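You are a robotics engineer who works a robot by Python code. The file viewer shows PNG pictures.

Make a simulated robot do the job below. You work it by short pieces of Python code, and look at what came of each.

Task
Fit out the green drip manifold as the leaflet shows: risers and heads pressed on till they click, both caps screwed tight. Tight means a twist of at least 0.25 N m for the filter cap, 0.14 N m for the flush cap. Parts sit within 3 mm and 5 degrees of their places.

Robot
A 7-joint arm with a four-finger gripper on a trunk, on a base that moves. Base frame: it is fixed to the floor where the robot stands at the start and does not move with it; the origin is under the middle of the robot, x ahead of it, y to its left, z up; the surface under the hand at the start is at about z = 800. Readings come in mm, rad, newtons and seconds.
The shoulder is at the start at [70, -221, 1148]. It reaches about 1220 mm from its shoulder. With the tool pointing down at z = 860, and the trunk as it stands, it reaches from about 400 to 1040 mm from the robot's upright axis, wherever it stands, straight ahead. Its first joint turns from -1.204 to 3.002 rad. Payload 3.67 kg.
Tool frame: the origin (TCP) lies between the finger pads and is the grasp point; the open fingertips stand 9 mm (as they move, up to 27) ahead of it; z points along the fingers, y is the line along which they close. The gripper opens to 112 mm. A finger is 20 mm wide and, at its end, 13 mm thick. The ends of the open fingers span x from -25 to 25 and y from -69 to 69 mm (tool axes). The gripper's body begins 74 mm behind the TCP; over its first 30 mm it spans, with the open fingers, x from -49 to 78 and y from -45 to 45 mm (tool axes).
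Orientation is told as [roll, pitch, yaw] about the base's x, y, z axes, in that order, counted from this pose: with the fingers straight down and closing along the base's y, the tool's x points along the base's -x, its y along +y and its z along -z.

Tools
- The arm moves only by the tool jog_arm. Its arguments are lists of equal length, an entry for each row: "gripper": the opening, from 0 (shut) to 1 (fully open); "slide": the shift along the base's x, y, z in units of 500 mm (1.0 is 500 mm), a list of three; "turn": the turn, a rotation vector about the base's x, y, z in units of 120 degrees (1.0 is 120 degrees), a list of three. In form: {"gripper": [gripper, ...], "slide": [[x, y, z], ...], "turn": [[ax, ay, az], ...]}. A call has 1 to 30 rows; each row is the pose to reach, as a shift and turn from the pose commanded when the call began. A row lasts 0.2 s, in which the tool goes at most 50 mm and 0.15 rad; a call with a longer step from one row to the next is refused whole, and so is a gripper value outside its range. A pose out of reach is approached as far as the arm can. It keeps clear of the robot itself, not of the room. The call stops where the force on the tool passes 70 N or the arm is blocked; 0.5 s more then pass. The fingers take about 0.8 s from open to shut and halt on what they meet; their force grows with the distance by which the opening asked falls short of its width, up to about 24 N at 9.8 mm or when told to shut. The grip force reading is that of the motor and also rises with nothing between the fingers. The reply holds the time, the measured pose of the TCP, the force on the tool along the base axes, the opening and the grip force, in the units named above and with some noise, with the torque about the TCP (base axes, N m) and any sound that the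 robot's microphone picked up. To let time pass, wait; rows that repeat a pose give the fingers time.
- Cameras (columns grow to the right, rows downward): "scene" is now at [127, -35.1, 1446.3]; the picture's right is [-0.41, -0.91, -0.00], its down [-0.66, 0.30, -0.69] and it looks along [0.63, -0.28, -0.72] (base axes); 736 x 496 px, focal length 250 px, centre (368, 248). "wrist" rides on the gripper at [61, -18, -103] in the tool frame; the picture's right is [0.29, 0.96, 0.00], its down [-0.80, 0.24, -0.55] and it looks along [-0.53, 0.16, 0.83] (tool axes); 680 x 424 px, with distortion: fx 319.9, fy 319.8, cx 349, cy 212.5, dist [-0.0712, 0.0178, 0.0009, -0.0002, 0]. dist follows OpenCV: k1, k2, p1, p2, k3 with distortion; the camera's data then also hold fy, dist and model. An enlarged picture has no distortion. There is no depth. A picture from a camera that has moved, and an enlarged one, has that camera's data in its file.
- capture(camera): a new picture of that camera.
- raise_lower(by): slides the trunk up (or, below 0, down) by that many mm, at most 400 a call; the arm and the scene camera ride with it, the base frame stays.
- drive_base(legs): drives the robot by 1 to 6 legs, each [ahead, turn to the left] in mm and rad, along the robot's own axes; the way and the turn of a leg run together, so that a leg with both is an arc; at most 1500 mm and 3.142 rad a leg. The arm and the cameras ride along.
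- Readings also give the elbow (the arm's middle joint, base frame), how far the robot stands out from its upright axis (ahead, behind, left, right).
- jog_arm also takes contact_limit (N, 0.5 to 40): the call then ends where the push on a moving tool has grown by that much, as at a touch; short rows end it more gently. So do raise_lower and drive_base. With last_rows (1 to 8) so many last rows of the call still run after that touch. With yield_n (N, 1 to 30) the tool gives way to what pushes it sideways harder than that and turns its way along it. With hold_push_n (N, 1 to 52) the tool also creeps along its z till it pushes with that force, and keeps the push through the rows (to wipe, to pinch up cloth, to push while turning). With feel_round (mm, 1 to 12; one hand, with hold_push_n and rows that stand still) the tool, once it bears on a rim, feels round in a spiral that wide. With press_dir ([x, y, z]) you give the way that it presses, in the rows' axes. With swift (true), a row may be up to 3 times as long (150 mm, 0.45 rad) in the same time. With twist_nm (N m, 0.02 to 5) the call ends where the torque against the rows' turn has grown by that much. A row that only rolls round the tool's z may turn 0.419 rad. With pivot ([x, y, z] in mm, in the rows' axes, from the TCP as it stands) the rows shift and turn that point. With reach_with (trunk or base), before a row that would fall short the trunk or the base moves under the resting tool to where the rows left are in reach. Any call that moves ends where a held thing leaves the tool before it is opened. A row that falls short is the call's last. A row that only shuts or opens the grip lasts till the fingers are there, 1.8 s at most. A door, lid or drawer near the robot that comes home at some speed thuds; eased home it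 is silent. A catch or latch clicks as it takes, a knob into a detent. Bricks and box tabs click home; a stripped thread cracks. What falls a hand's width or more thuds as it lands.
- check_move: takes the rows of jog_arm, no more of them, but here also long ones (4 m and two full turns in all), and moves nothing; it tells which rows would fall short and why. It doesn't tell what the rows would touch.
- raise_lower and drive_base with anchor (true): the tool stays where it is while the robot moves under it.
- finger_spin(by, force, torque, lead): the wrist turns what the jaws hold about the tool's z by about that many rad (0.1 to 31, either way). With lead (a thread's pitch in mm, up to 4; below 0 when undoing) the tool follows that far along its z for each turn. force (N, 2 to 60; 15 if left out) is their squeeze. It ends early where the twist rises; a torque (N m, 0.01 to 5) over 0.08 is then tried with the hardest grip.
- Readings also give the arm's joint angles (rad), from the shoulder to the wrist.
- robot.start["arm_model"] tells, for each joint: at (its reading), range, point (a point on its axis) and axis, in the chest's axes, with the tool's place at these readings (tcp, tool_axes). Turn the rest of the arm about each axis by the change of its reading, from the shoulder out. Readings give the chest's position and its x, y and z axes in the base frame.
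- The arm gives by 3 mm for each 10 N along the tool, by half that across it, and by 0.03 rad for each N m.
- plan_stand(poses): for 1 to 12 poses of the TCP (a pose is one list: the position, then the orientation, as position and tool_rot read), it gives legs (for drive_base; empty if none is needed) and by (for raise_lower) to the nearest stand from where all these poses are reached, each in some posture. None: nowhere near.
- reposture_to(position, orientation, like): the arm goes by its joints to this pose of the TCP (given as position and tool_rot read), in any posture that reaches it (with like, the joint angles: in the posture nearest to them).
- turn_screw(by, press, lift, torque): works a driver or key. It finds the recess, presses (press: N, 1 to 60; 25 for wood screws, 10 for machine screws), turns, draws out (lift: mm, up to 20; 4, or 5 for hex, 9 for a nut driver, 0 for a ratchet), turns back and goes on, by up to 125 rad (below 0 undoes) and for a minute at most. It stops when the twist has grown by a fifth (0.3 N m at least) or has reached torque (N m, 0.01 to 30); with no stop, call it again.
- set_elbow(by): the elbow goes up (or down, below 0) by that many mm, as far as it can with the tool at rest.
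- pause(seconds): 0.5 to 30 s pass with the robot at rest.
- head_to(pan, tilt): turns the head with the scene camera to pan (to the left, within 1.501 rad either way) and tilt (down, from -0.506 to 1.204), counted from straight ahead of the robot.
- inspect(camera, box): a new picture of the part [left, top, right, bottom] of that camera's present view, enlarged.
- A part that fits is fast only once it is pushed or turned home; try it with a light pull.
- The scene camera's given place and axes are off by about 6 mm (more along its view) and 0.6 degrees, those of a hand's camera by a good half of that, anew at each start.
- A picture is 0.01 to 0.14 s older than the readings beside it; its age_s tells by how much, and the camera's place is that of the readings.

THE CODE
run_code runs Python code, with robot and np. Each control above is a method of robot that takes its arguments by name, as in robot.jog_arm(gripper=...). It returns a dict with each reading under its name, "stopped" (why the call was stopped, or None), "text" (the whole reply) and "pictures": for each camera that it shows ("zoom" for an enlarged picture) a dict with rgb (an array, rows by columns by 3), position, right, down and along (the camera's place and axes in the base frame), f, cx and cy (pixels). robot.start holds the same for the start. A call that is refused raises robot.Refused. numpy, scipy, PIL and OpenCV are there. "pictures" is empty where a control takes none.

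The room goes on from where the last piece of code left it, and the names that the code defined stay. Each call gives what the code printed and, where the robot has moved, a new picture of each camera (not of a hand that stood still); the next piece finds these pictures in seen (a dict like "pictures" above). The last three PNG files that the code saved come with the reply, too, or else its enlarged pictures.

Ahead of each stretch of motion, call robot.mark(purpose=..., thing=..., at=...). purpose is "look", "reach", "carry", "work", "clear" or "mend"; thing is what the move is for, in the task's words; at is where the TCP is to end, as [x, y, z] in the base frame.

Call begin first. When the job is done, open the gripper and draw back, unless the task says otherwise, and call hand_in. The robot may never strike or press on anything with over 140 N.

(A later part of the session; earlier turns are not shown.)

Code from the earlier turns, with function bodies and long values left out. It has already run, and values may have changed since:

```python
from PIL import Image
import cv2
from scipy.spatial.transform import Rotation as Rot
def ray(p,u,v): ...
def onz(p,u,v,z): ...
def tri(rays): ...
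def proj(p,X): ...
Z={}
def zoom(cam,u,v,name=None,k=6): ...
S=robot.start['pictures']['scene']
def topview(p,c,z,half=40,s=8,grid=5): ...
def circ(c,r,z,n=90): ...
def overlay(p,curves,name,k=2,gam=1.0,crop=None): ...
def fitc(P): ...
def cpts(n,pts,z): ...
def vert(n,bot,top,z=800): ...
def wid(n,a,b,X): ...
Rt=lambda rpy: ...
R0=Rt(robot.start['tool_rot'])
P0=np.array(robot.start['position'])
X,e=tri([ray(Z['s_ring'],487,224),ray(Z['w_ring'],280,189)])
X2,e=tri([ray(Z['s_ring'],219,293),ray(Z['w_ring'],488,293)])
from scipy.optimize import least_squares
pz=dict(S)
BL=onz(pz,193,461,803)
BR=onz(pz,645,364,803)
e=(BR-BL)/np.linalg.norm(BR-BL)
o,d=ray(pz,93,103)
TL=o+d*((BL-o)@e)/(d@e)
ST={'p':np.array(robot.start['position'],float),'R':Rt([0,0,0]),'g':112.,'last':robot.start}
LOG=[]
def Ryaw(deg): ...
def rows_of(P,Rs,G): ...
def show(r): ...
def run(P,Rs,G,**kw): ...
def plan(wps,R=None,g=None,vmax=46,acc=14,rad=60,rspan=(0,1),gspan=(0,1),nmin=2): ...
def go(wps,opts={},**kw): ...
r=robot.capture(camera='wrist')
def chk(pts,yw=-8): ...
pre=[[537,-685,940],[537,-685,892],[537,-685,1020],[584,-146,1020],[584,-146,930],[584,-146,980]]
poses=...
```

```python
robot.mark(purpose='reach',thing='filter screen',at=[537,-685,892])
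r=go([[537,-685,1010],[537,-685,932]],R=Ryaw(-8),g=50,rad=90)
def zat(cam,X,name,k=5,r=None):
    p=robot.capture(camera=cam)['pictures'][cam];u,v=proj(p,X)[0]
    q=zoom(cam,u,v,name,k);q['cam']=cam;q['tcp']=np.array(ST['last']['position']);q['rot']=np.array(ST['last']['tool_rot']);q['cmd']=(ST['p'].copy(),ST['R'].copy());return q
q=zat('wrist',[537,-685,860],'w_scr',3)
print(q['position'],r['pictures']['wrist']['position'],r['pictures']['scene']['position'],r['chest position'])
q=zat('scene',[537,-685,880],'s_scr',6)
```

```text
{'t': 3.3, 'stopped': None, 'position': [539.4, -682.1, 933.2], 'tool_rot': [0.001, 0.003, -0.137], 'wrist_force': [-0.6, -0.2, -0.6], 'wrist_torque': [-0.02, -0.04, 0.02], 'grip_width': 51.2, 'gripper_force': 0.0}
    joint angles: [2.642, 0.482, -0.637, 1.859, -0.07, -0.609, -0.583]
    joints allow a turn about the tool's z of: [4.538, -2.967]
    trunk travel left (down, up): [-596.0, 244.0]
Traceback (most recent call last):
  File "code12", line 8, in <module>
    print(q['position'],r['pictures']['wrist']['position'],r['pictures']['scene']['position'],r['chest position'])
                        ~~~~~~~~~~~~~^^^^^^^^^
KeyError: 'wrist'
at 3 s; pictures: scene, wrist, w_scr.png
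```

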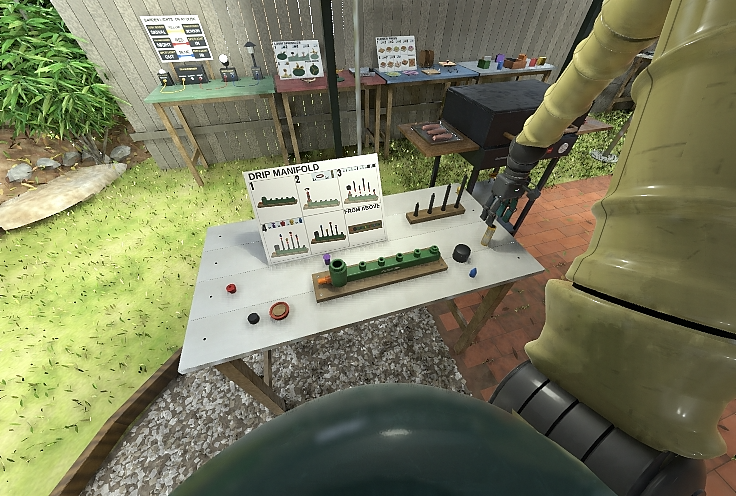

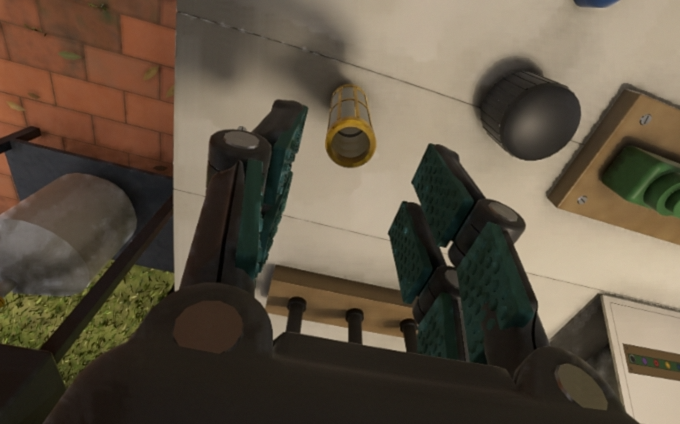

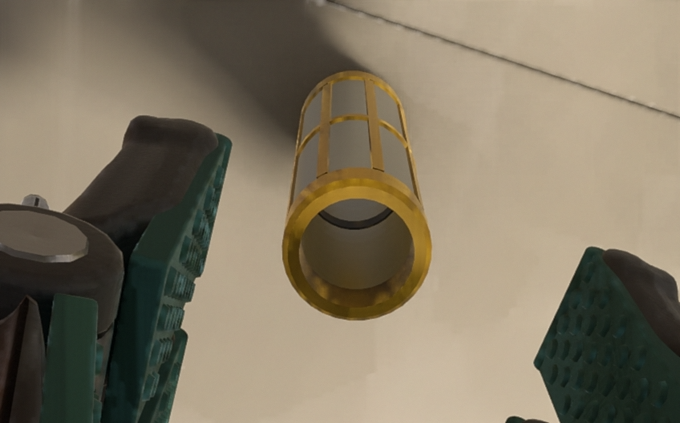

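```python
W0=robot.start['pictures']['wrist']
def Rc(p):
    M=np.c_[p['right'],p['down'],p['along']];U,_,V=np.linalg.svd(M);return U@V
Rtc=R0.T@Rc(W0);ttc=R0.T@(W0['position']-P0);print(ttc,Rtc)
def toolpose(p):
    R=Rc(p)@Rtc.T;return np.array(p['position'])-R@ttc,R
def rpy(R): return Rot.from_matrix(R@np.diag([-1,1,-1.])).as_euler('xyz')
for p in (Z['w_scr'],seen['wrist'],robot.capture(camera='wrist')['pictures']['wrist']):
    t,R=toolpose(p);print(t,rpy(R)*1000,p['age_s'])
print(seen['scene']['position'],seen['scene']['along'],r['chest position'],r['robot x, y, heading'])
zat('wrist',[519,-560,825],'w_cap',4)
zat('wrist',[541,-470,830],'w_end',3)
zat('scene',[537,-685,890],'s_scr',8);
```

```text
[  61.53  -17.77 -102.88] [[ 0.29 -0.8  -0.53]
 [ 0.96  0.24  0.16]
 [ 0.   -0.55  0.83]]
[ 538.15 -683.43  934.39] [   4.44    1.81 -135.55] 0.036
[ 538.15 -683.43  934.39] [   4.44    1.81 -135.55] 0.036
[ 538.15 -683.43  934.39] [   4.44    1.81 -135.55] 0.036
[ 127.   -35.4 1445.9] [ 0.63 -0.28 -0.72] [-0.2, 0.0, 1148.5] [-1.7, -0.9, 0.003]
at 3 s; pictures: w_cap.png, w_end.png, s_scr.png
```

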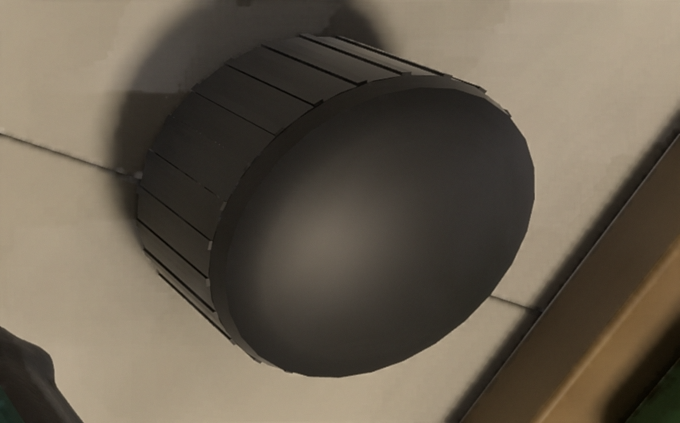

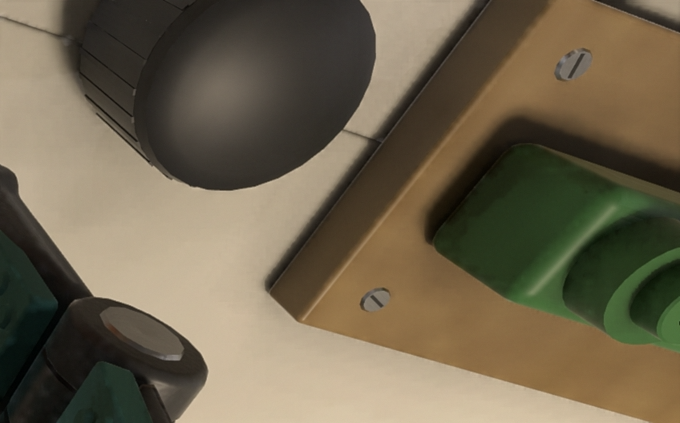

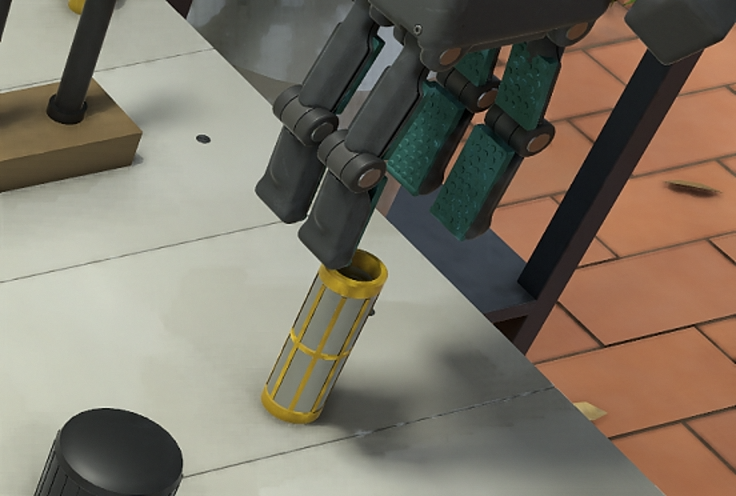

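```python
ST['p']=ST['p']+np.array([1.2,1.7,1.5])
def intool(p):
    q=dict(p);q['position']=ttc.copy();q['right'],q['down'],q['along']=Rtc.T;return q
def seg(a,b,n=30): return np.linspace(a,b,n)
def pads(w,tip=26,ln=38):
    C=[]
    for sy in (-1,1):
        for x0,x1 in ((5,25),(-25,-5)):
            y=sy*w/2
            C+=[seg([x0,y,tip],[x1,y,tip]),seg([x0,y,tip],[x0,y,tip-ln]),seg([x1,y,tip],[x1,y,tip-ln]),seg([x0,y,tip-ln],[x1,y,tip-ln])]
    return C
a=zoom('wrist',440,220,'w_fR',2.4);b=zoom('wrist',280,185,'w_fL',2.4)
overlay(intool(a),pads(50.5),'o1',gam=.6);overlay(intool(b),pads(50.5),'o2',gam=.6)
for z in (878,880,882): print(z,cpts('w_scr',[(283,252),(305,200),(357,178),(410,200),(431,252),(410,298),(357,320),(305,299)],z))
print(cpts('w_scr',[(303,105),(320,82),(352,71),(385,82),(403,104)],801))
print(tri([ray(Z['w_scr'],357,250),ray(Z['s_p'],508,60)]))
print(tri([ray(Z['w_end'],376,300),ray(Z['w_m3'],170,152.5)]),tri([ray(Z['w_end'],574,65),ray(Z['s_m2'],583,272.5)]))
overlay(Z['w_scr'],[circ([537,-685],13,880),circ([537,-685],13,800)],'o3',k=1)
```

```text
878 (array([ 536.9 , -681.96]), np.float64(26.525615492643812))
880 (array([ 536.12, -682.1 ]), np.float64(26.192588305085913))
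882 (array([ 535.34, -682.24]), np.float64(25.8595611173996))
(array([ 535.33, -682.61]), np.float64(26.94062614958697))
(array([ 535.  , -682.29,  882.64]), [0.2931176910069589, 0.293117691006796])
(array([ 575.44, -479.78,  818.23]), [0.8505053628124514, 0.8505053628122756]) (array([ 505.07, -469.61,  817.79]), [0.38543351484817834, 0.3854335148479498])
at 3 s; pictures: o1.png, o2.png, o3.png
```

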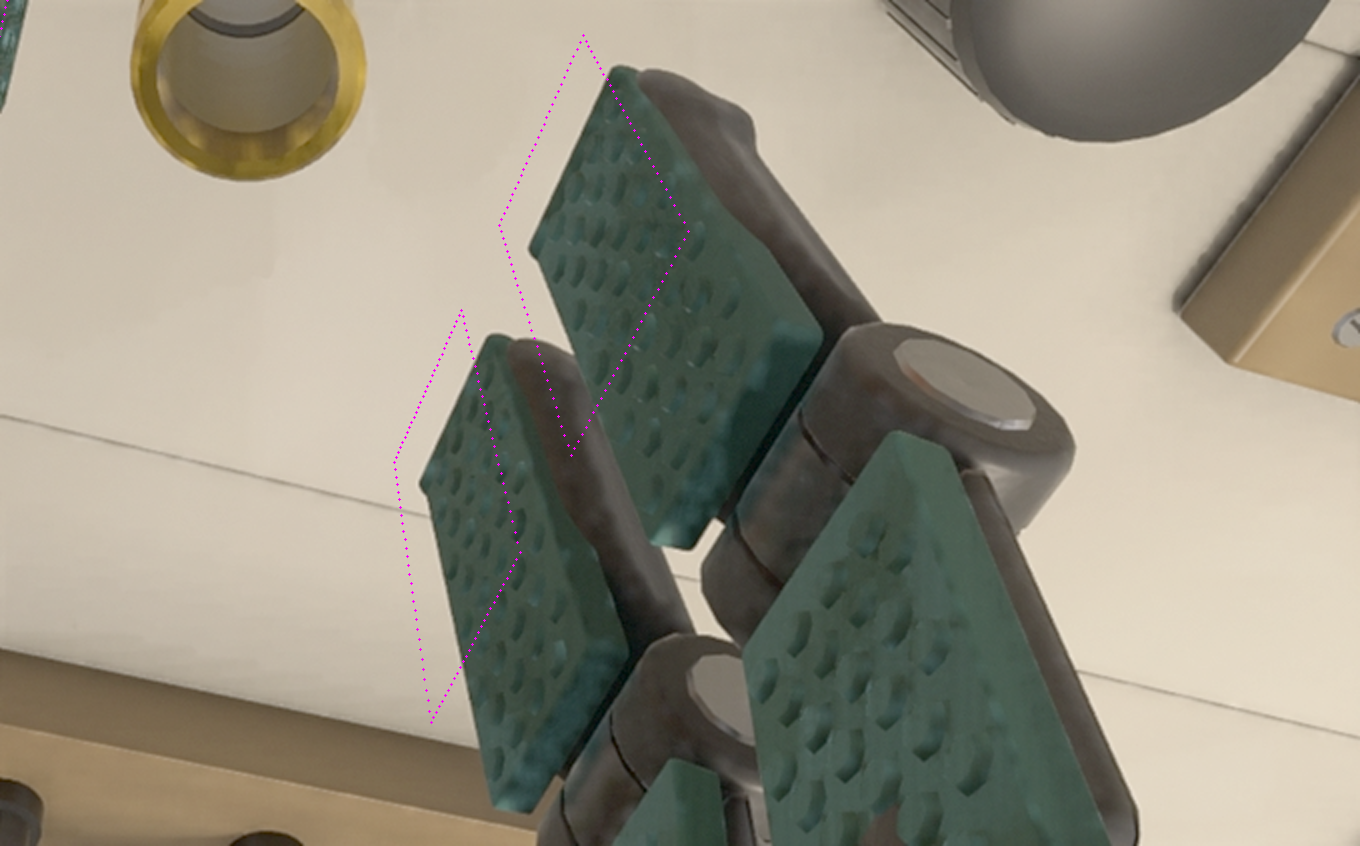

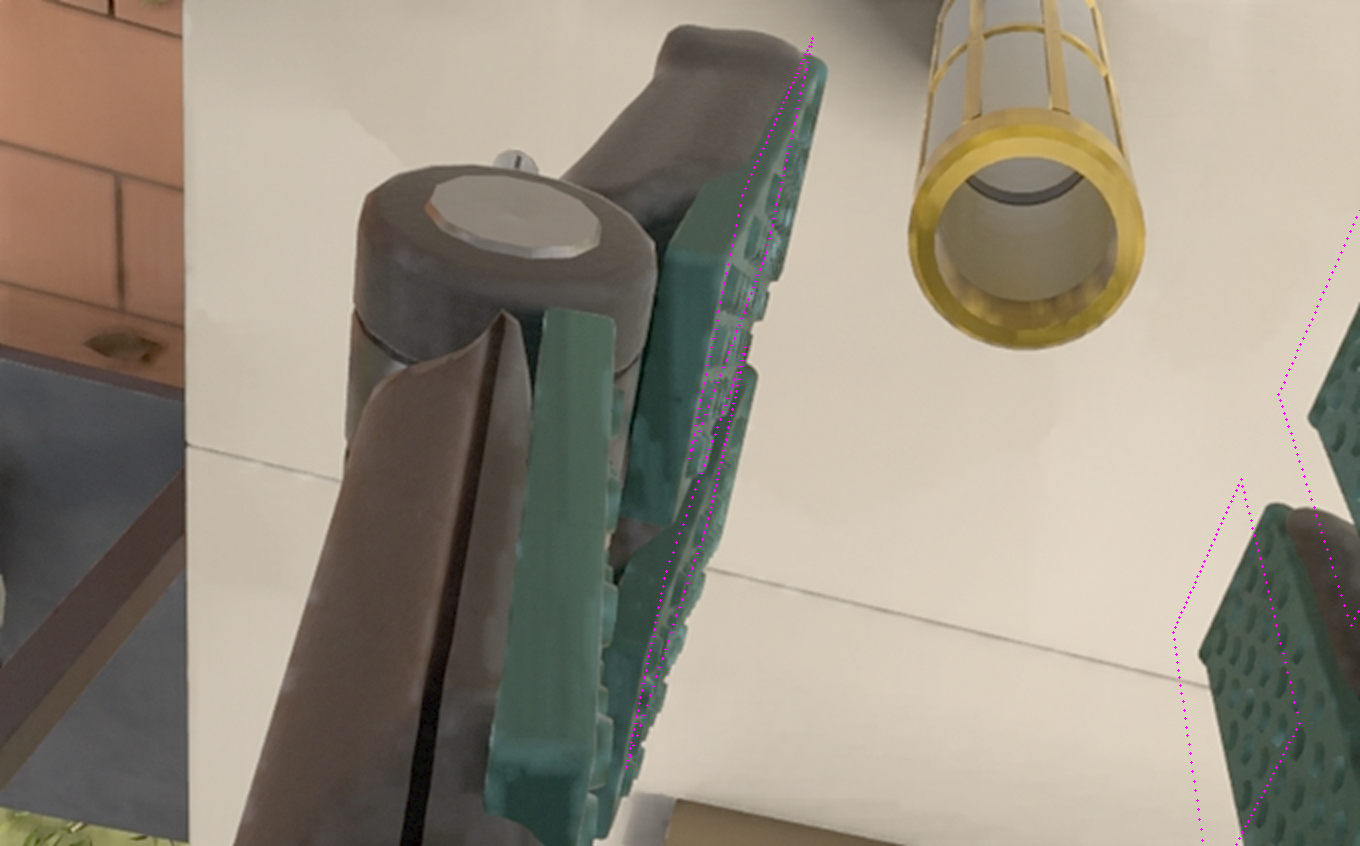

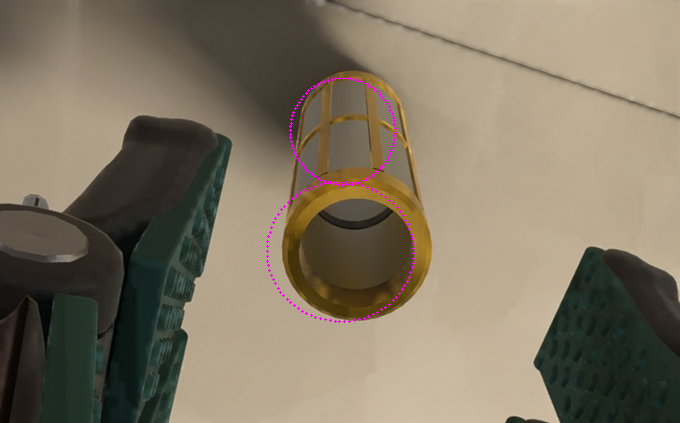

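```python
Z['W0']=W0;Z['W1']=seen['wrist']
def crop(p,box,name,k=5,gam=.6):
    im=(255*(p['rgb'][box[1]:box[3],box[0]:box[2]]/255.)**gam).astype(np.uint8)
    im=cv2.resize(im,None,fx=k,fy=k,interpolation=cv2.INTER_CUBIC);Image.fromarray(im).save(name+'.png')
crop(W0,[20,80,280,360],'c1',4);crop(W0,[440,170,660,424],'c2',4)
```

```text
at 3 s; pictures: c1.png, c2.png
```

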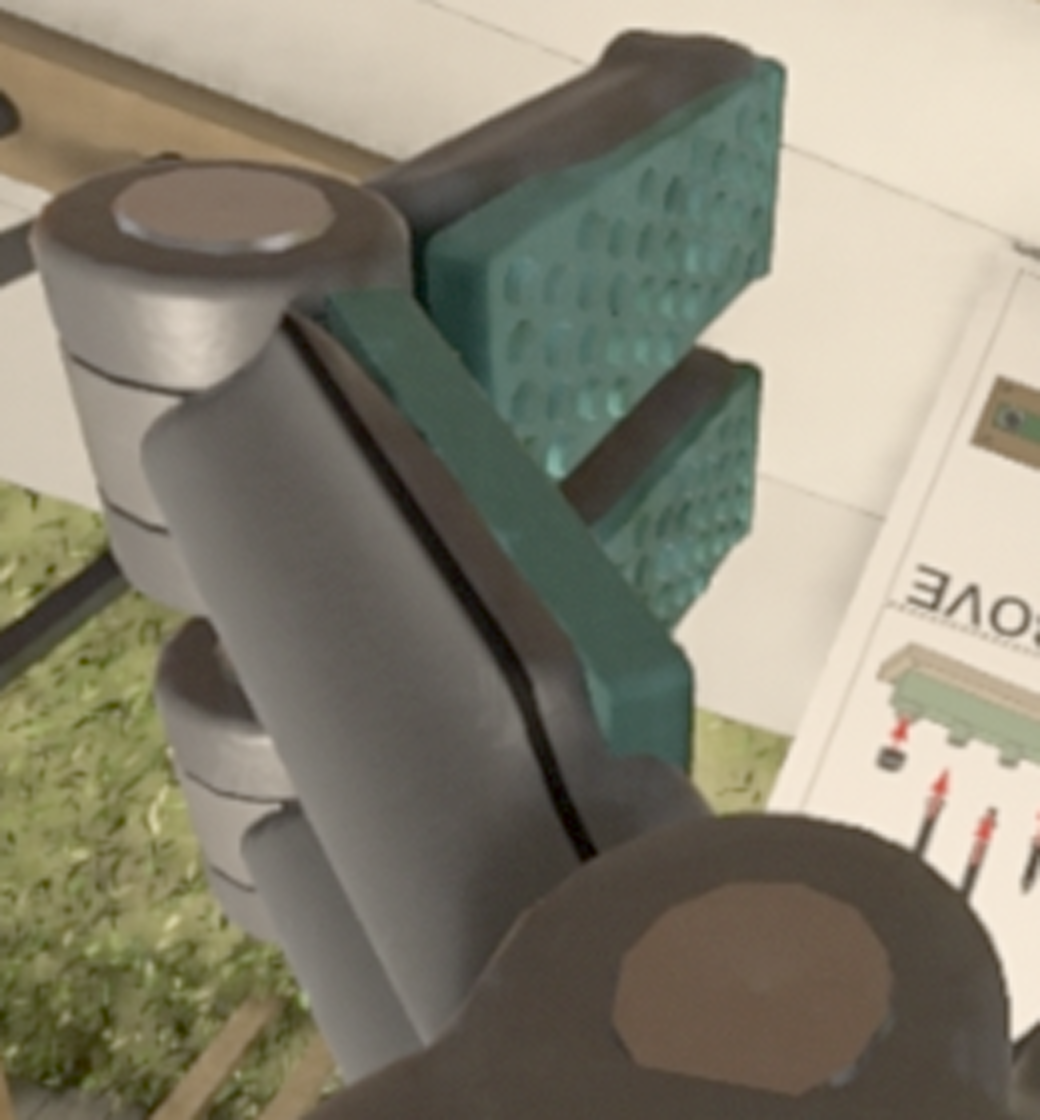

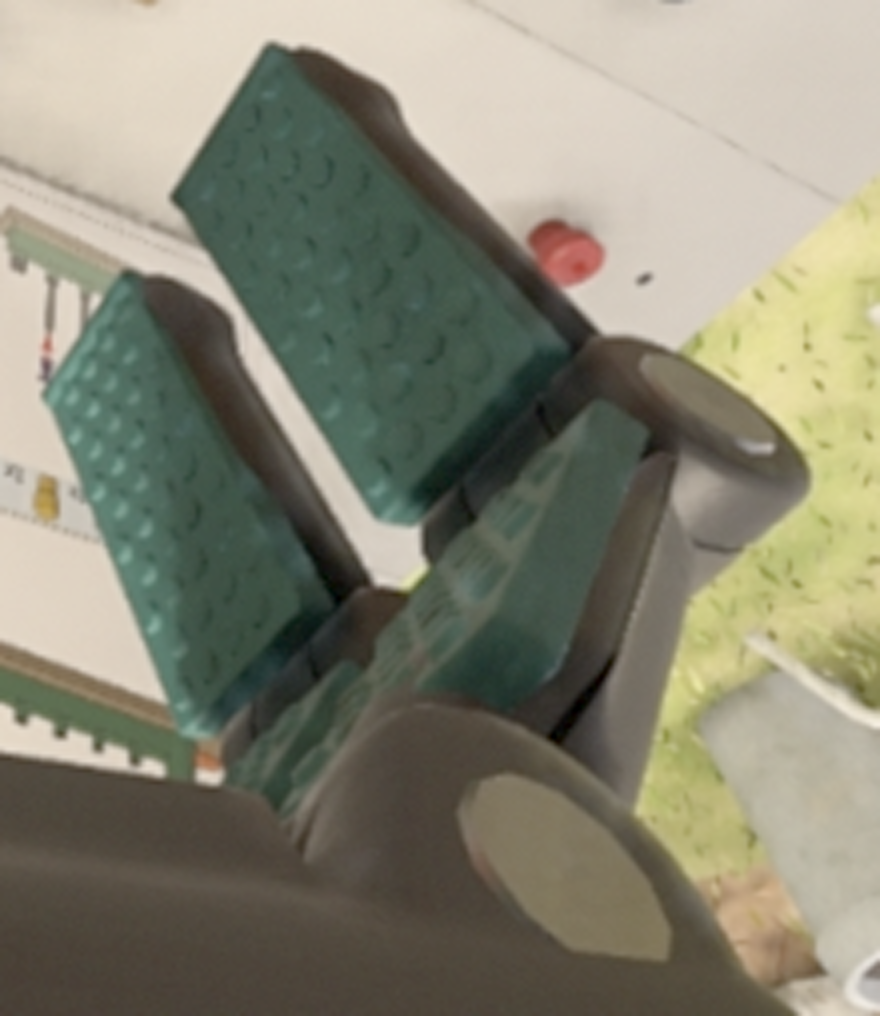

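```python
c1=lambda u,v:('W0',20+(u+.5)/4-.5,80+(v+.5)/4-.5)
c2=lambda u,v:('W0',440+(u+.5)/4-.5,170+(v+.5)/4-.5)
fR=lambda u,v:('w_fR',u/2-.25,v/2-.25);fL=lambda u,v:('w_fL',u/2-.25,v/2-.25)
# (state, side, kind, xindex, obs)
FO=[(0,-1,'tip',0,c1(786,62)),(0,-1,'tip',1,c1(771,272)),(0,-1,'tip',2,c1(763,366)),(0,-1,'tip',3,c1(752,530)),(0,-1,'top',0,c1(488,258)),(0,-1,'pin',0,c1(223,204)),
(0,1,'tip',0,c2(268,42)),(0,1,'tip',1,c2(169,197)),(0,1,'tip',2,c2(123,270)),(0,1,'tip',3,c2(42,397)),(0,1,'top',1,c2(380,518)),(0,1,'top',3,c2(182,735)),(0,1,'pin',0,c2(709,399)),
(1,1,'tip',0,fR(611,66)),(1,1,'tip',1,fR(528,250)),(1,1,'tip',2,fR(486,335)),(1,1,'tip',3,fR(419,486)),(1,1,'top',1,fR(652,543)),(1,1,'top',3,fR(496,808)),(1,1,'pin',0,fR(966,381)),
(1,-1,'tip',0,fL(829,62)),(1,-1,'top',0,fL(722,262)),(1,-1,'top',1,fL(674,524)),(1,-1,'tip',2,fL(759,370)),(1,-1,'pin',0,fL(515,212))]
def camcorr(p,d):
    q=dict(p);q['position']=ttc+d[:3];q['right'],q['down'],q['along']=(Rot.from_rotvec(d[3:6]/1000).as_matrix()@Rtc).T;return q
def fres(x,d):
    xc,hw,y0,y1,t0,t1,ln,px,py,pz=x;res=[]
    for s,sd,kind,i,(n,u,v) in FO:
        y=(y0,y1)[s];t=(t0,t1)[s]
        if kind=='pin':X=[px,sd*(y+py),t-pz]
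        else:X=[[xc+hw,xc-hw,-xc+hw,-xc-hw][i],sd*y,t-(ln if kind=='top' else 0)]
        res+=list((proj(camcorr(Z[n],d),X)[0]-[u,v])*320/Z[n]['f']/0.6)
    res+=[(xc-15)/.4,(hw-9.7)/.5,(y0-56)/.5,(y0-y1-30.8)/.3,(t0-9)/.5,(t1-26)/.7]
    return np.array(res)
f=lambda x:np.r_[fres(x[6:],x[:6]),x[:3]/2.5,x[3:6]/5]
s=least_squares(f,np.r_[np.zeros(6),15,10,56,25.2,9,26,42,26,11.5,49])
print(s.x,np.sqrt(np.diag(np.linalg.inv(s.jac.T@s.jac))),s.fun,sep='\n');XF=s.x
```

```text
[-0.35 -2.58 -1.12 -1.02 16.27  0.84 15.03  9.66 56.98 26.94  9.   26.08 46.23 25.84 11.99 50.11]
[0.43 0.29 0.85 1.75 2.16 1.22 0.11 0.08 0.34 0.19 0.41 0.43 0.34 0.24 0.22 0.44]
[-0.74  0.85 -1.41 -2.   -1.2   0.36 -1.2  -1.57  3.42 -0.83  0.82  0.31 -0.61 -0.85  1.37 -1.46  0.77 -0.02  2.17 -1.32 -1.09  1.6  -0.08  3.05  1.66 -0.32
  1.16 -0.04  1.64 -1.42  2.12  0.29  2.4  -1.48 -3.8  -1.11 -3.32  1.93 -1.36 -0.72 -4.3   0.15  3.41  0.83  1.17  1.96 -3.37 -0.57 -1.35  0.53  0.07 -0.08
  1.97 -2.53  0.01  0.12 -0.14 -1.03 -0.45 -0.2   3.25  0.17]
at 3 s; pictures: none, as the robot has not moved
```

```python
def fres(x,d):
    xc,hw,y0,y1,t0,t1,ln,px,py,pz,a0,a1,hw2=x;res=[]
    for s,sd,kind,i,(n,u,v) in FO:
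        y=(y0,y1)[s];t=(t0,t1)[s];a=(a0,a1)[s]
        if kind=='pin':X=[px,sd*(y+py+a),t-pz]
        else:
            h=hw2 if kind=='top' else hw
            X=[[xc+h,xc-h,-xc+h,-xc-h][i],sd*(y+(a if kind=='top' else 0)),t-(ln if kind=='top' else 0)]
        res+=list((proj(camcorr(Z[n],d),X)[0]-[u,v])*320/Z[n]['f']/0.6)
    res+=[(xc-15)/.4,(hw-9.7)/.5,(y0-56.5)/1,(y0-y1-30.8)/.7,(t0-9)/.5,(t1-26)/.7,a0/2,a1/2,(hw2-hw)/.5]
    return np.array(res)
s=least_squares(f,np.r_[np.zeros(6),15,10,56,25.2,9,26,42,26,11.5,49,0,0,10])
print(s.x,np.sqrt(np.diag(np.linalg.inv(s.jac.T@s.jac))),s.fun,sep='\n');XF=s.x
DW=XF[:6].copy()
def wc(p,pose=None):
    t,R=toolpose(p) if pose is None else pose
    q=camcorr(p,DW);q['position']=t+R@q['position']
    for k in ('right','down','along'):q[k]=R@q[k]
    return q
Z['t']=wc(Z['w_scr'])
for z in (878,880,882): print(z,cpts('t',[(283,252),(305,200),(357,178),(410,200),(431,252),(410,298),(357,320),(305,299)],z))
print(cpts('t',[(303,105),(320,82),(352,71),(385,82),(403,104)],801))
print(tri([ray(wc(Z['w_end']),376,300),ray(wc(Z['w_m3']),170,152.5)]))
```

```text
[ 1.02 -3.33  0.56 -4.72  2.59 -3.01 15.07  9.91 56.52 26.08  9.07 25.81 44.59 26.19 11.39 48.69  1.5   1.63  9.57]
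[0.69 0.36 1.24 1.93 2.73 1.3  0.16 0.12 0.57 0.29 0.41 0.44 0.5  0.32 0.24 0.6  0.19 0.16 0.14]
[ 0.58  0.32 -0.34 -0.08 -0.02  0.62 -0.16  0.06  0.03 -0.69  0.96 -0.22  0.17 -0.14  0.28  0.47  0.1   0.37  0.17 -0.26  0.01  0.62  0.65 -0.48  0.64  0.23
  0.42 -0.85 -0.48 -0.47  0.32 -0.09 -0.36 -0.79 -0.61 -0.96 -1.02  0.14  0.16  0.16 -0.24  0.1   0.43  1.03 -1.43  0.31 -0.27 -0.   -0.58  0.26  0.17  0.43
  0.02 -0.52  0.15 -0.27  0.75  0.82 -0.68  0.41 -1.33  0.22 -0.94  0.52 -0.6 ]
878 (array([ 534.86, -684.16]), np.float64(26.41527804493434))
880 (array([ 534.09, -684.31]), np.float64(26.082437395440365))
882 (array([ 533.31, -684.47]), np.float64(25.749596746075913))
(array([ 533.25, -684.42]), np.float64(26.872633443442062))
(array([ 573.55, -480.53,  817.53]), [0.7123033380768445, 0.7123033380768165])
at 3 s; pictures: none, as the robot has not moved
```

```python
def grip(g,n=1): return run([ST['p'].copy()]*n,[ST['R']]*n,[g]*n)
def thengrip(pl,g,n=1):
    P,Rs,G=pl;return P+[P[-1]]*n,Rs+[Rs[-1]]*n,G+[g]*n
r=run(*thengrip(thengrip(plan([[533.8,-684.3,912],[533.8,-684.3,892.5]],g=42,acc=8),42),17,2))
q=zat('wrist',[534,-684,860],'w_scr2',2.5)
overlay(wc(q),[circ([533.8,-684.3],13,881),circ([533.8,-684.3],13,801)],'o1',gam=.7)
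print(toolpose(q)[0])
```

```text
{'t': 5.9, 'stopped': None, 'position': [534.0, -684.8, 891.2], 'tool_rot': [-0.001, -0.001, -0.135], 'wrist_force': [-0.1, 0.4, 0.1], 'wrist_torque': [-0.01, 0.03, 0.03], 'grip_width': 23.6, 'gripper_force': 14.6}
    mean force: [0.39, -0.02, -0.05]
    joint angles: [2.587, 0.522, -0.62, 1.866, -0.075, -0.534, -0.585]
    joints allow a turn about the tool's z of: [4.538, -3.142]
    trunk travel left (down, up): [-596.0, 244.0]
[ 534.48 -685.89  890.44]
at 6 s; pictures: scene, wrist, w_scr2.png, o1.png
```

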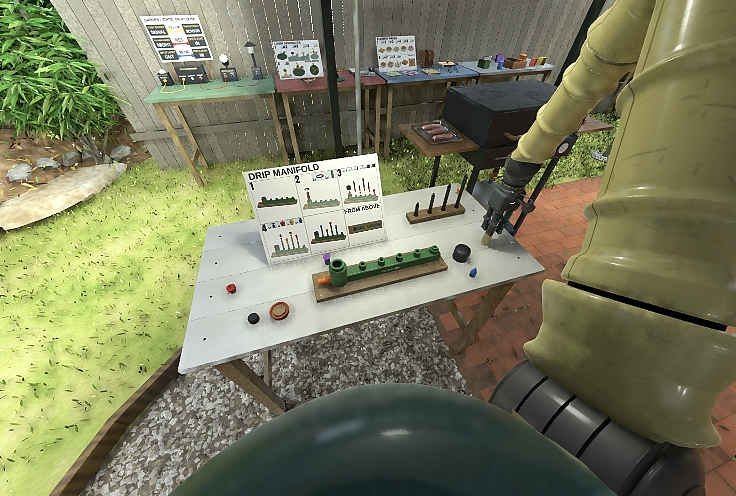

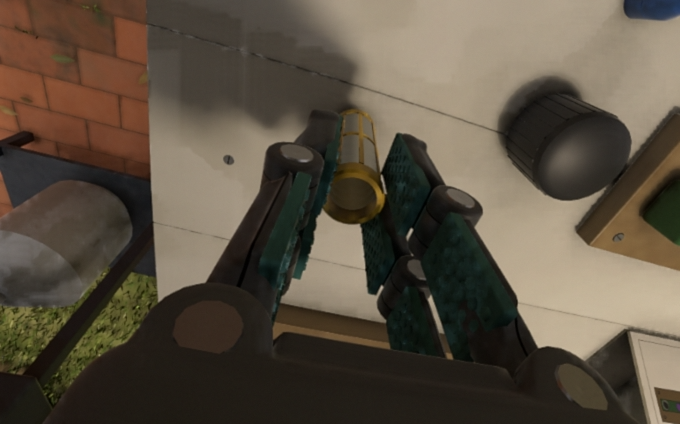

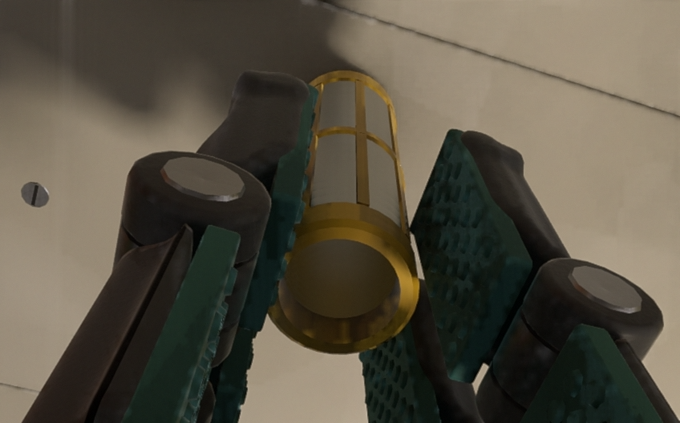

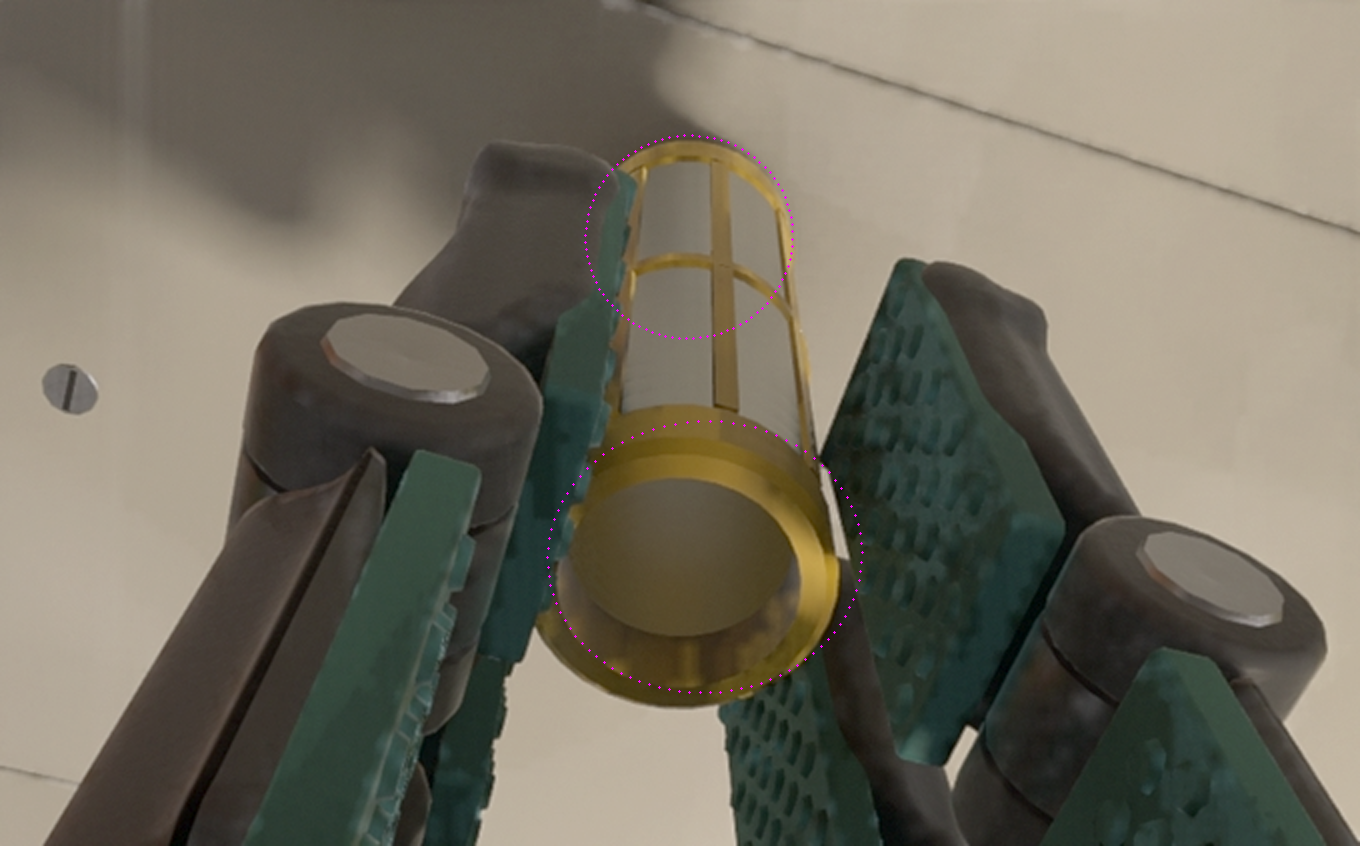

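```python
H=onz(wc(Z['w_m1']),341,213,897.5);print(H)
robot.mark(purpose='carry',thing='filter screen',at=[H[0],H[1],928])
r=go([[534,-684,1025],[H[0],H[1],1035],[H[0],H[1],1002]],rad=[90,30])
q=zat('wrist',[H[0],H[1],915],'w_h1',3)
zat('scene',[H[0],H[1],925],'s_h1',7);print(toolpose(q)[0])
```

```text
[ 581.07 -147.87  897.5 ]
{'t': 9.9, 'stopped': None, 'position': [580.9, -147.9, 1001.6], 'tool_rot': [-0.001, 0.0, -0.138], 'wrist_force': [0.1, 0.2, -0.1], 'wrist_torque': [-0.01, 0.01, 0.0], 'grip_width': 23.6, 'gripper_force': 14.4}
    joint angles: [2.765, -0.223, 0.035, 2.201, 0.361, -0.579, -0.052]
    joints allow a turn about the tool's z of: [0.175, -4.363]
    trunk travel left (down, up): [-596.0, 244.0]
[ 580.2  -148.83 1002.3 ]
at 10 s; pictures: scene, wrist, w_h1.png, s_h1.png
```

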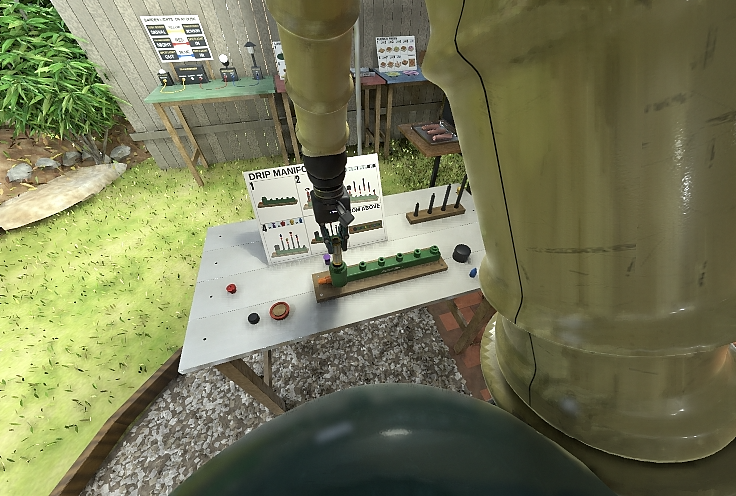

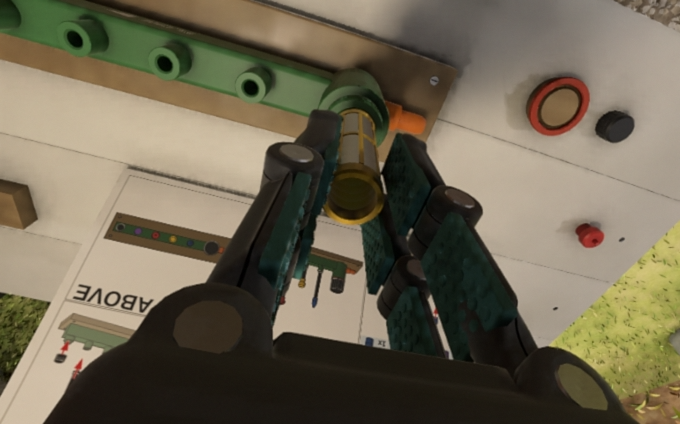

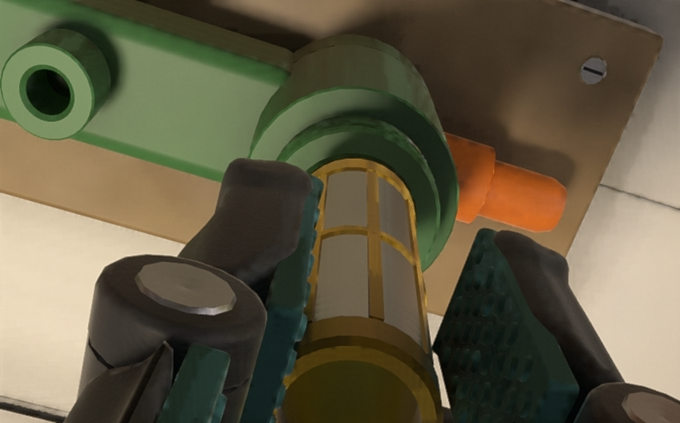

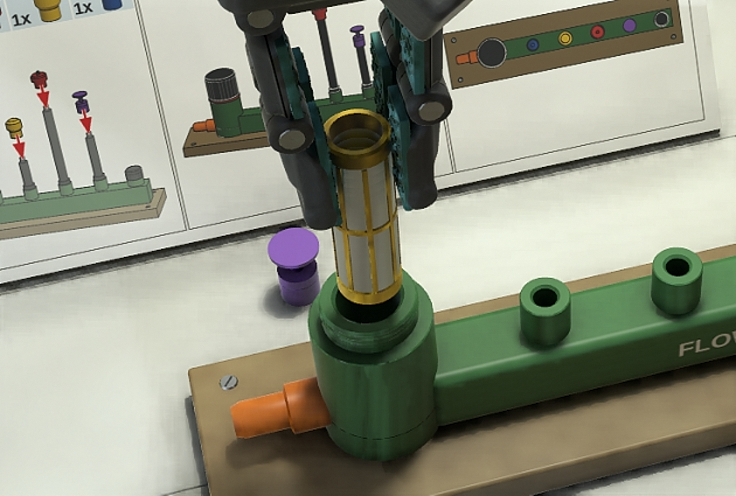

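```python
from scipy.ndimage import map_coordinates, gaussian_filter
zat('wrist',[560,44,814],'w1_ring',5);zat('wrist',[567,114,814],'w1_flush',6);zat('wrist',[697,165,814],'w1_red',6)
zat('wrist',[568,-250,871],'w1_p12',4);zat('wrist',[555,-340,871],'w1_p3',5)
def edges(p,c,r,z,dr=1.2,arc=(0,360),n=72):
    im=gaussian_filter(np.sqrt(p['rgb'].astype(float)),(0.8,0.8,0))
    A=np.radians(np.linspace(*arc,n,endpoint=False));rr=np.linspace(r-dr,r+dr,41);out=[]
    for a in A:
        X=np.c_[c[0]+rr*np.cos(a),c[1]+rr*np.sin(a),np.full(len(rr),z)];uv=proj(p,X)
        if uv.min()<2 or uv[:,0].max()>im.shape[1]-3 or uv[:,1].max()>im.shape[0]-3: continue
        v=np.array([map_coordinates(im[...,k],uv.T[::-1],order=1) for k in range(3)])
        g=np.linalg.norm(gaussian_filter(v,(0,1.5),order=(0,1),mode='nearest'),axis=0);i=g.argmax()
        if 1<i<39: out.append(X[i])
    return np.array(out)
def cfit(p,c,r,z,dr=(2,1,.6),arc=(0,360),fixr=False):
    c=np.array(c[:2],float)
    for d in dr:
        E=edges(p,c,r,z,d,arc)
        s=least_squares(lambda x:np.linalg.norm(E[:,:2]-x[:2],axis=1)-(r if fixr else x[2]),np.r_[c,r],loss='cauchy',f_scale=.15)
        c=s.x[:2];r=r if fixr else s.x[2]
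    return np.r_[c,z],r,float(np.median(abs(s.fun))),len(E)
def cray(p,uv,r,z,**k):
    c,rr,e,n=cfit(p,onz(p,*uv,z),r,z,**k);return proj(p,c)[0],c,rr,e,n
for nm,n,uv,r_,z in [('p1','w_h1',(48,92),10.9,871.5),('p1','w_m2',(585,340),10.9,871.5),('p1','s_h1',(545,297),10.9,871.5),('p2','s_h1',(677,266),10.9,871.5),('p2','w_m2',(351,225),10.9,871.5),('H','w_m1',(341,213),19,897.5),('H','s_m1',(309,158),19,897.5)]:
    p=wc(Z[n]) if n[0]=='w' else Z[n];print(nm,n,cray(p,uv,r_,z,dr=(1,.6)))
p=wc(Z['w_h1']);t,R=toolpose(Z['w_h1'])
print('neck',cfit(p,H,19,897.5,arc=(120,230),fixr=True))
print('shoulder',cfit(p,H,25.5,885,arc=(110,250),fixr=True))
pt=camcorr(Z['w_scr2'],DW);Z['t']=pt
for z in (9,10,11):print('screen top in tool',cfit(pt,[0,0],13,z,arc=(60,230)))
print('screen bot in tool',cpts('t',[(309,84),(325,73),(346,70),(372,77),(390,95)],89.5))
overlay(p,[circ(H,19,897.5),circ(H,25.5,885),circ([0,0],13,89.5)@R.T+t],'o1',gam=.7,crop=(200,20,520,300),k=3)
overlay(pt,[circ([0,0],13,89.5),circ([0,0],13,10),circ([0,0],13,50)],'o2',gam=.7,crop=(220,40,480,380),k=3)
Image.fromarray(Z['w1_ring']['rgb']).save('o3.png')
```

```text
p1 w_h1 (array([46.19, 93.8 ]), array([ 574.97, -221.17,  871.5 ]), np.float64(10.635751435806265), 0.07590037181920017, 62)
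p1 w_m2 (array([584.36, 340.09]), array([ 572.21, -220.5 ,  871.5 ]), np.float64(10.7126712923834), 0.10349127531388547, 72)
p1 s_h1 (array([544.29, 296.13]), array([ 573.91, -219.1 ,  871.5 ]), np.float64(10.813461710467243), 0.17143915329644965, 72)
p2 s_h1 (array([676.76, 265.64]), array([ 566.07, -278.29,  871.5 ]), np.float64(10.803172087335097), 0.10572594223364273, 72)
p2 w_m2 (array([351.4 , 226.31]), array([ 564.39, -279.58,  871.5 ]), np.float64(10.46395480559739), 0.026705753288525536, 72)
H w_m1 (array([340.8 , 213.23]), array([ 581.13, -147.89,  897.5 ]), np.float64(19.723785702289177), 0.21397439056699952, 71)
H s_m1 (array([306.9 , 158.38]), array([ 583.65, -145.28,  897.5 ]), np.float64(19.490146441103683), 0.07388212995911125, 72)
neck (array([ 581.28, -147.47,  897.5 ]), 19, 0.0515492640668711, 72)
shoulder (array([ 580.75, -148.64,  885.  ]), 25.5, 0.28829406898450394, 70)
screen top in tool (array([-0.79,  0.01,  9.  ]), np.float64(13.126363042907252), 0.07888659120983466, 72)
screen top in tool (array([-1.35,  0.19, 10.  ]), np.float64(13.250527322846441), 0.07720240974527659, 72)
screen top in tool (array([-1.93,  0.38, 11.  ]), np.float64(13.36552918410775), 0.07486426579916916, 72)
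screen bot in tool (array([0.45, 1.8 ]), np.float64(26.223869631978417))
at 10 s; pictures: o1.png, o2.png, o3.png
```

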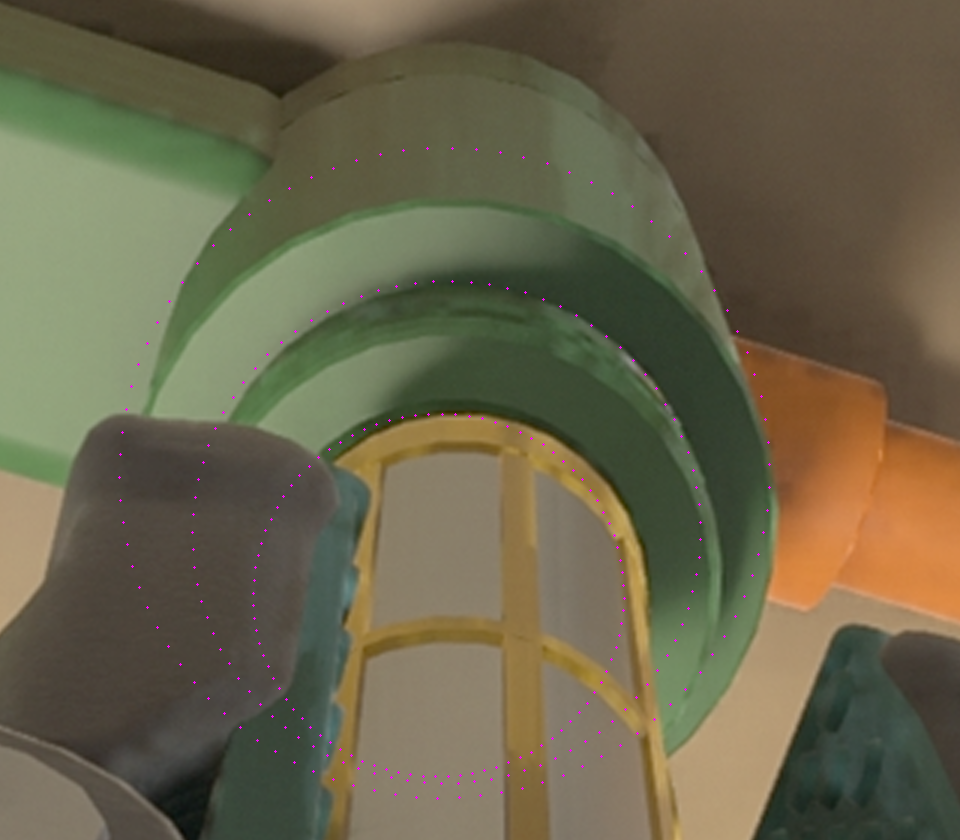

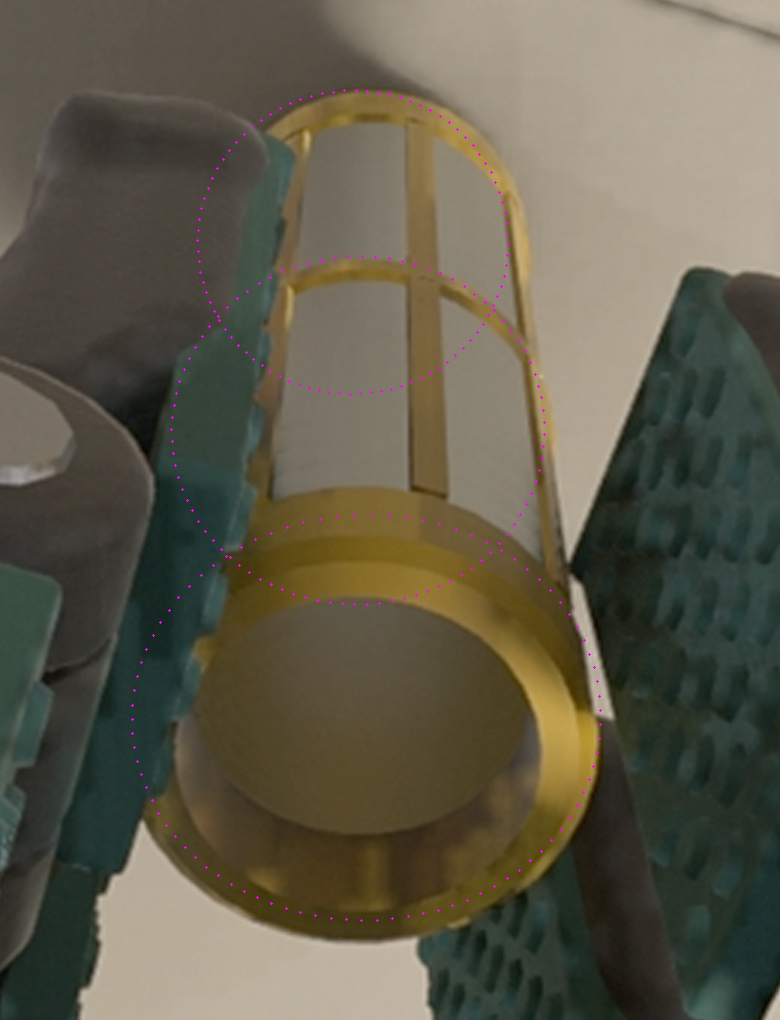

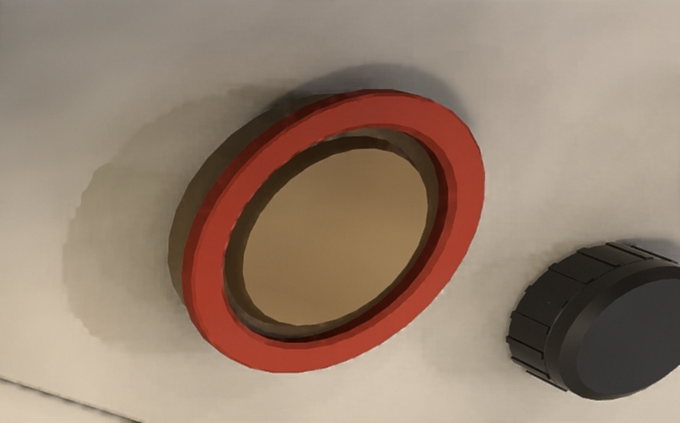

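```python
AM=robot.start['arm_model']
def fk(r):
    M=np.eye(3);t=np.zeros(3)
    for a,a0,pt,ax in zip(r['joint angles'],AM['at'],AM['point'],AM['axis']):
        Ri=Rot.from_rotvec(np.array(ax)/np.linalg.norm(ax)*(a-a0)).as_matrix();pt=np.array(pt)
        t=t+M@(pt-Ri@pt);M=M@Ri
    C=np.array(r['chest axes']).T
    return C@(M@np.array(AM['tcp'])+t)+np.array(r['chest position']),C@M@np.array(AM['tool_axes']).T
for r_,q in zip([robot.start]+LOG,[W0,Z['w_scr'],Z['w_scr2'],Z['w_h1']]):
    a,A=fk(r_);b,B=toolpose(q);print(r_['position'],a,b,'|',np.array(r_['tool_rot'])*1000,rpy(A)*1000,rpy(B)*1000)
for n in ('w1_p12','w1_p3','w1_red'): Image.fromarray(Z[n]['rgb']).save(n+'.png')
```

```text
[563.5, -294.7, 1130.1] [ 564.05 -293.36 1131.85] [ 563.5 -294.7 1130.1] | [ 1. -1.  2.] [-1.83 -3.02  2.31] [ 1. -1.  2.]
[539.4, -682.1, 933.2] [ 537.96 -681.69  934.54] [ 538.15 -683.43  934.39] | [   1.    3. -137.] [   4.22    1.83 -136.78] [   4.44    1.81 -135.55]
[534.0, -684.8, 891.2] [ 532.87 -683.61  891.09] [ 534.48 -685.89  890.44] | [  -1.   -1. -135.] [   0.28   -1.42 -137.55] [  -0.23   -2.06 -136.07]
[580.9, -147.9, 1001.6] [ 578.54 -146.46 1002.35] [ 580.2  -148.83 1002.3 ] | [  -1.    0. -138.] [   0.4     0.39 -137.98] [   1.08   -0.91 -137.51]
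at 10 s; pictures: w1_p12.png, w1_p3.png, w1_red.png
```

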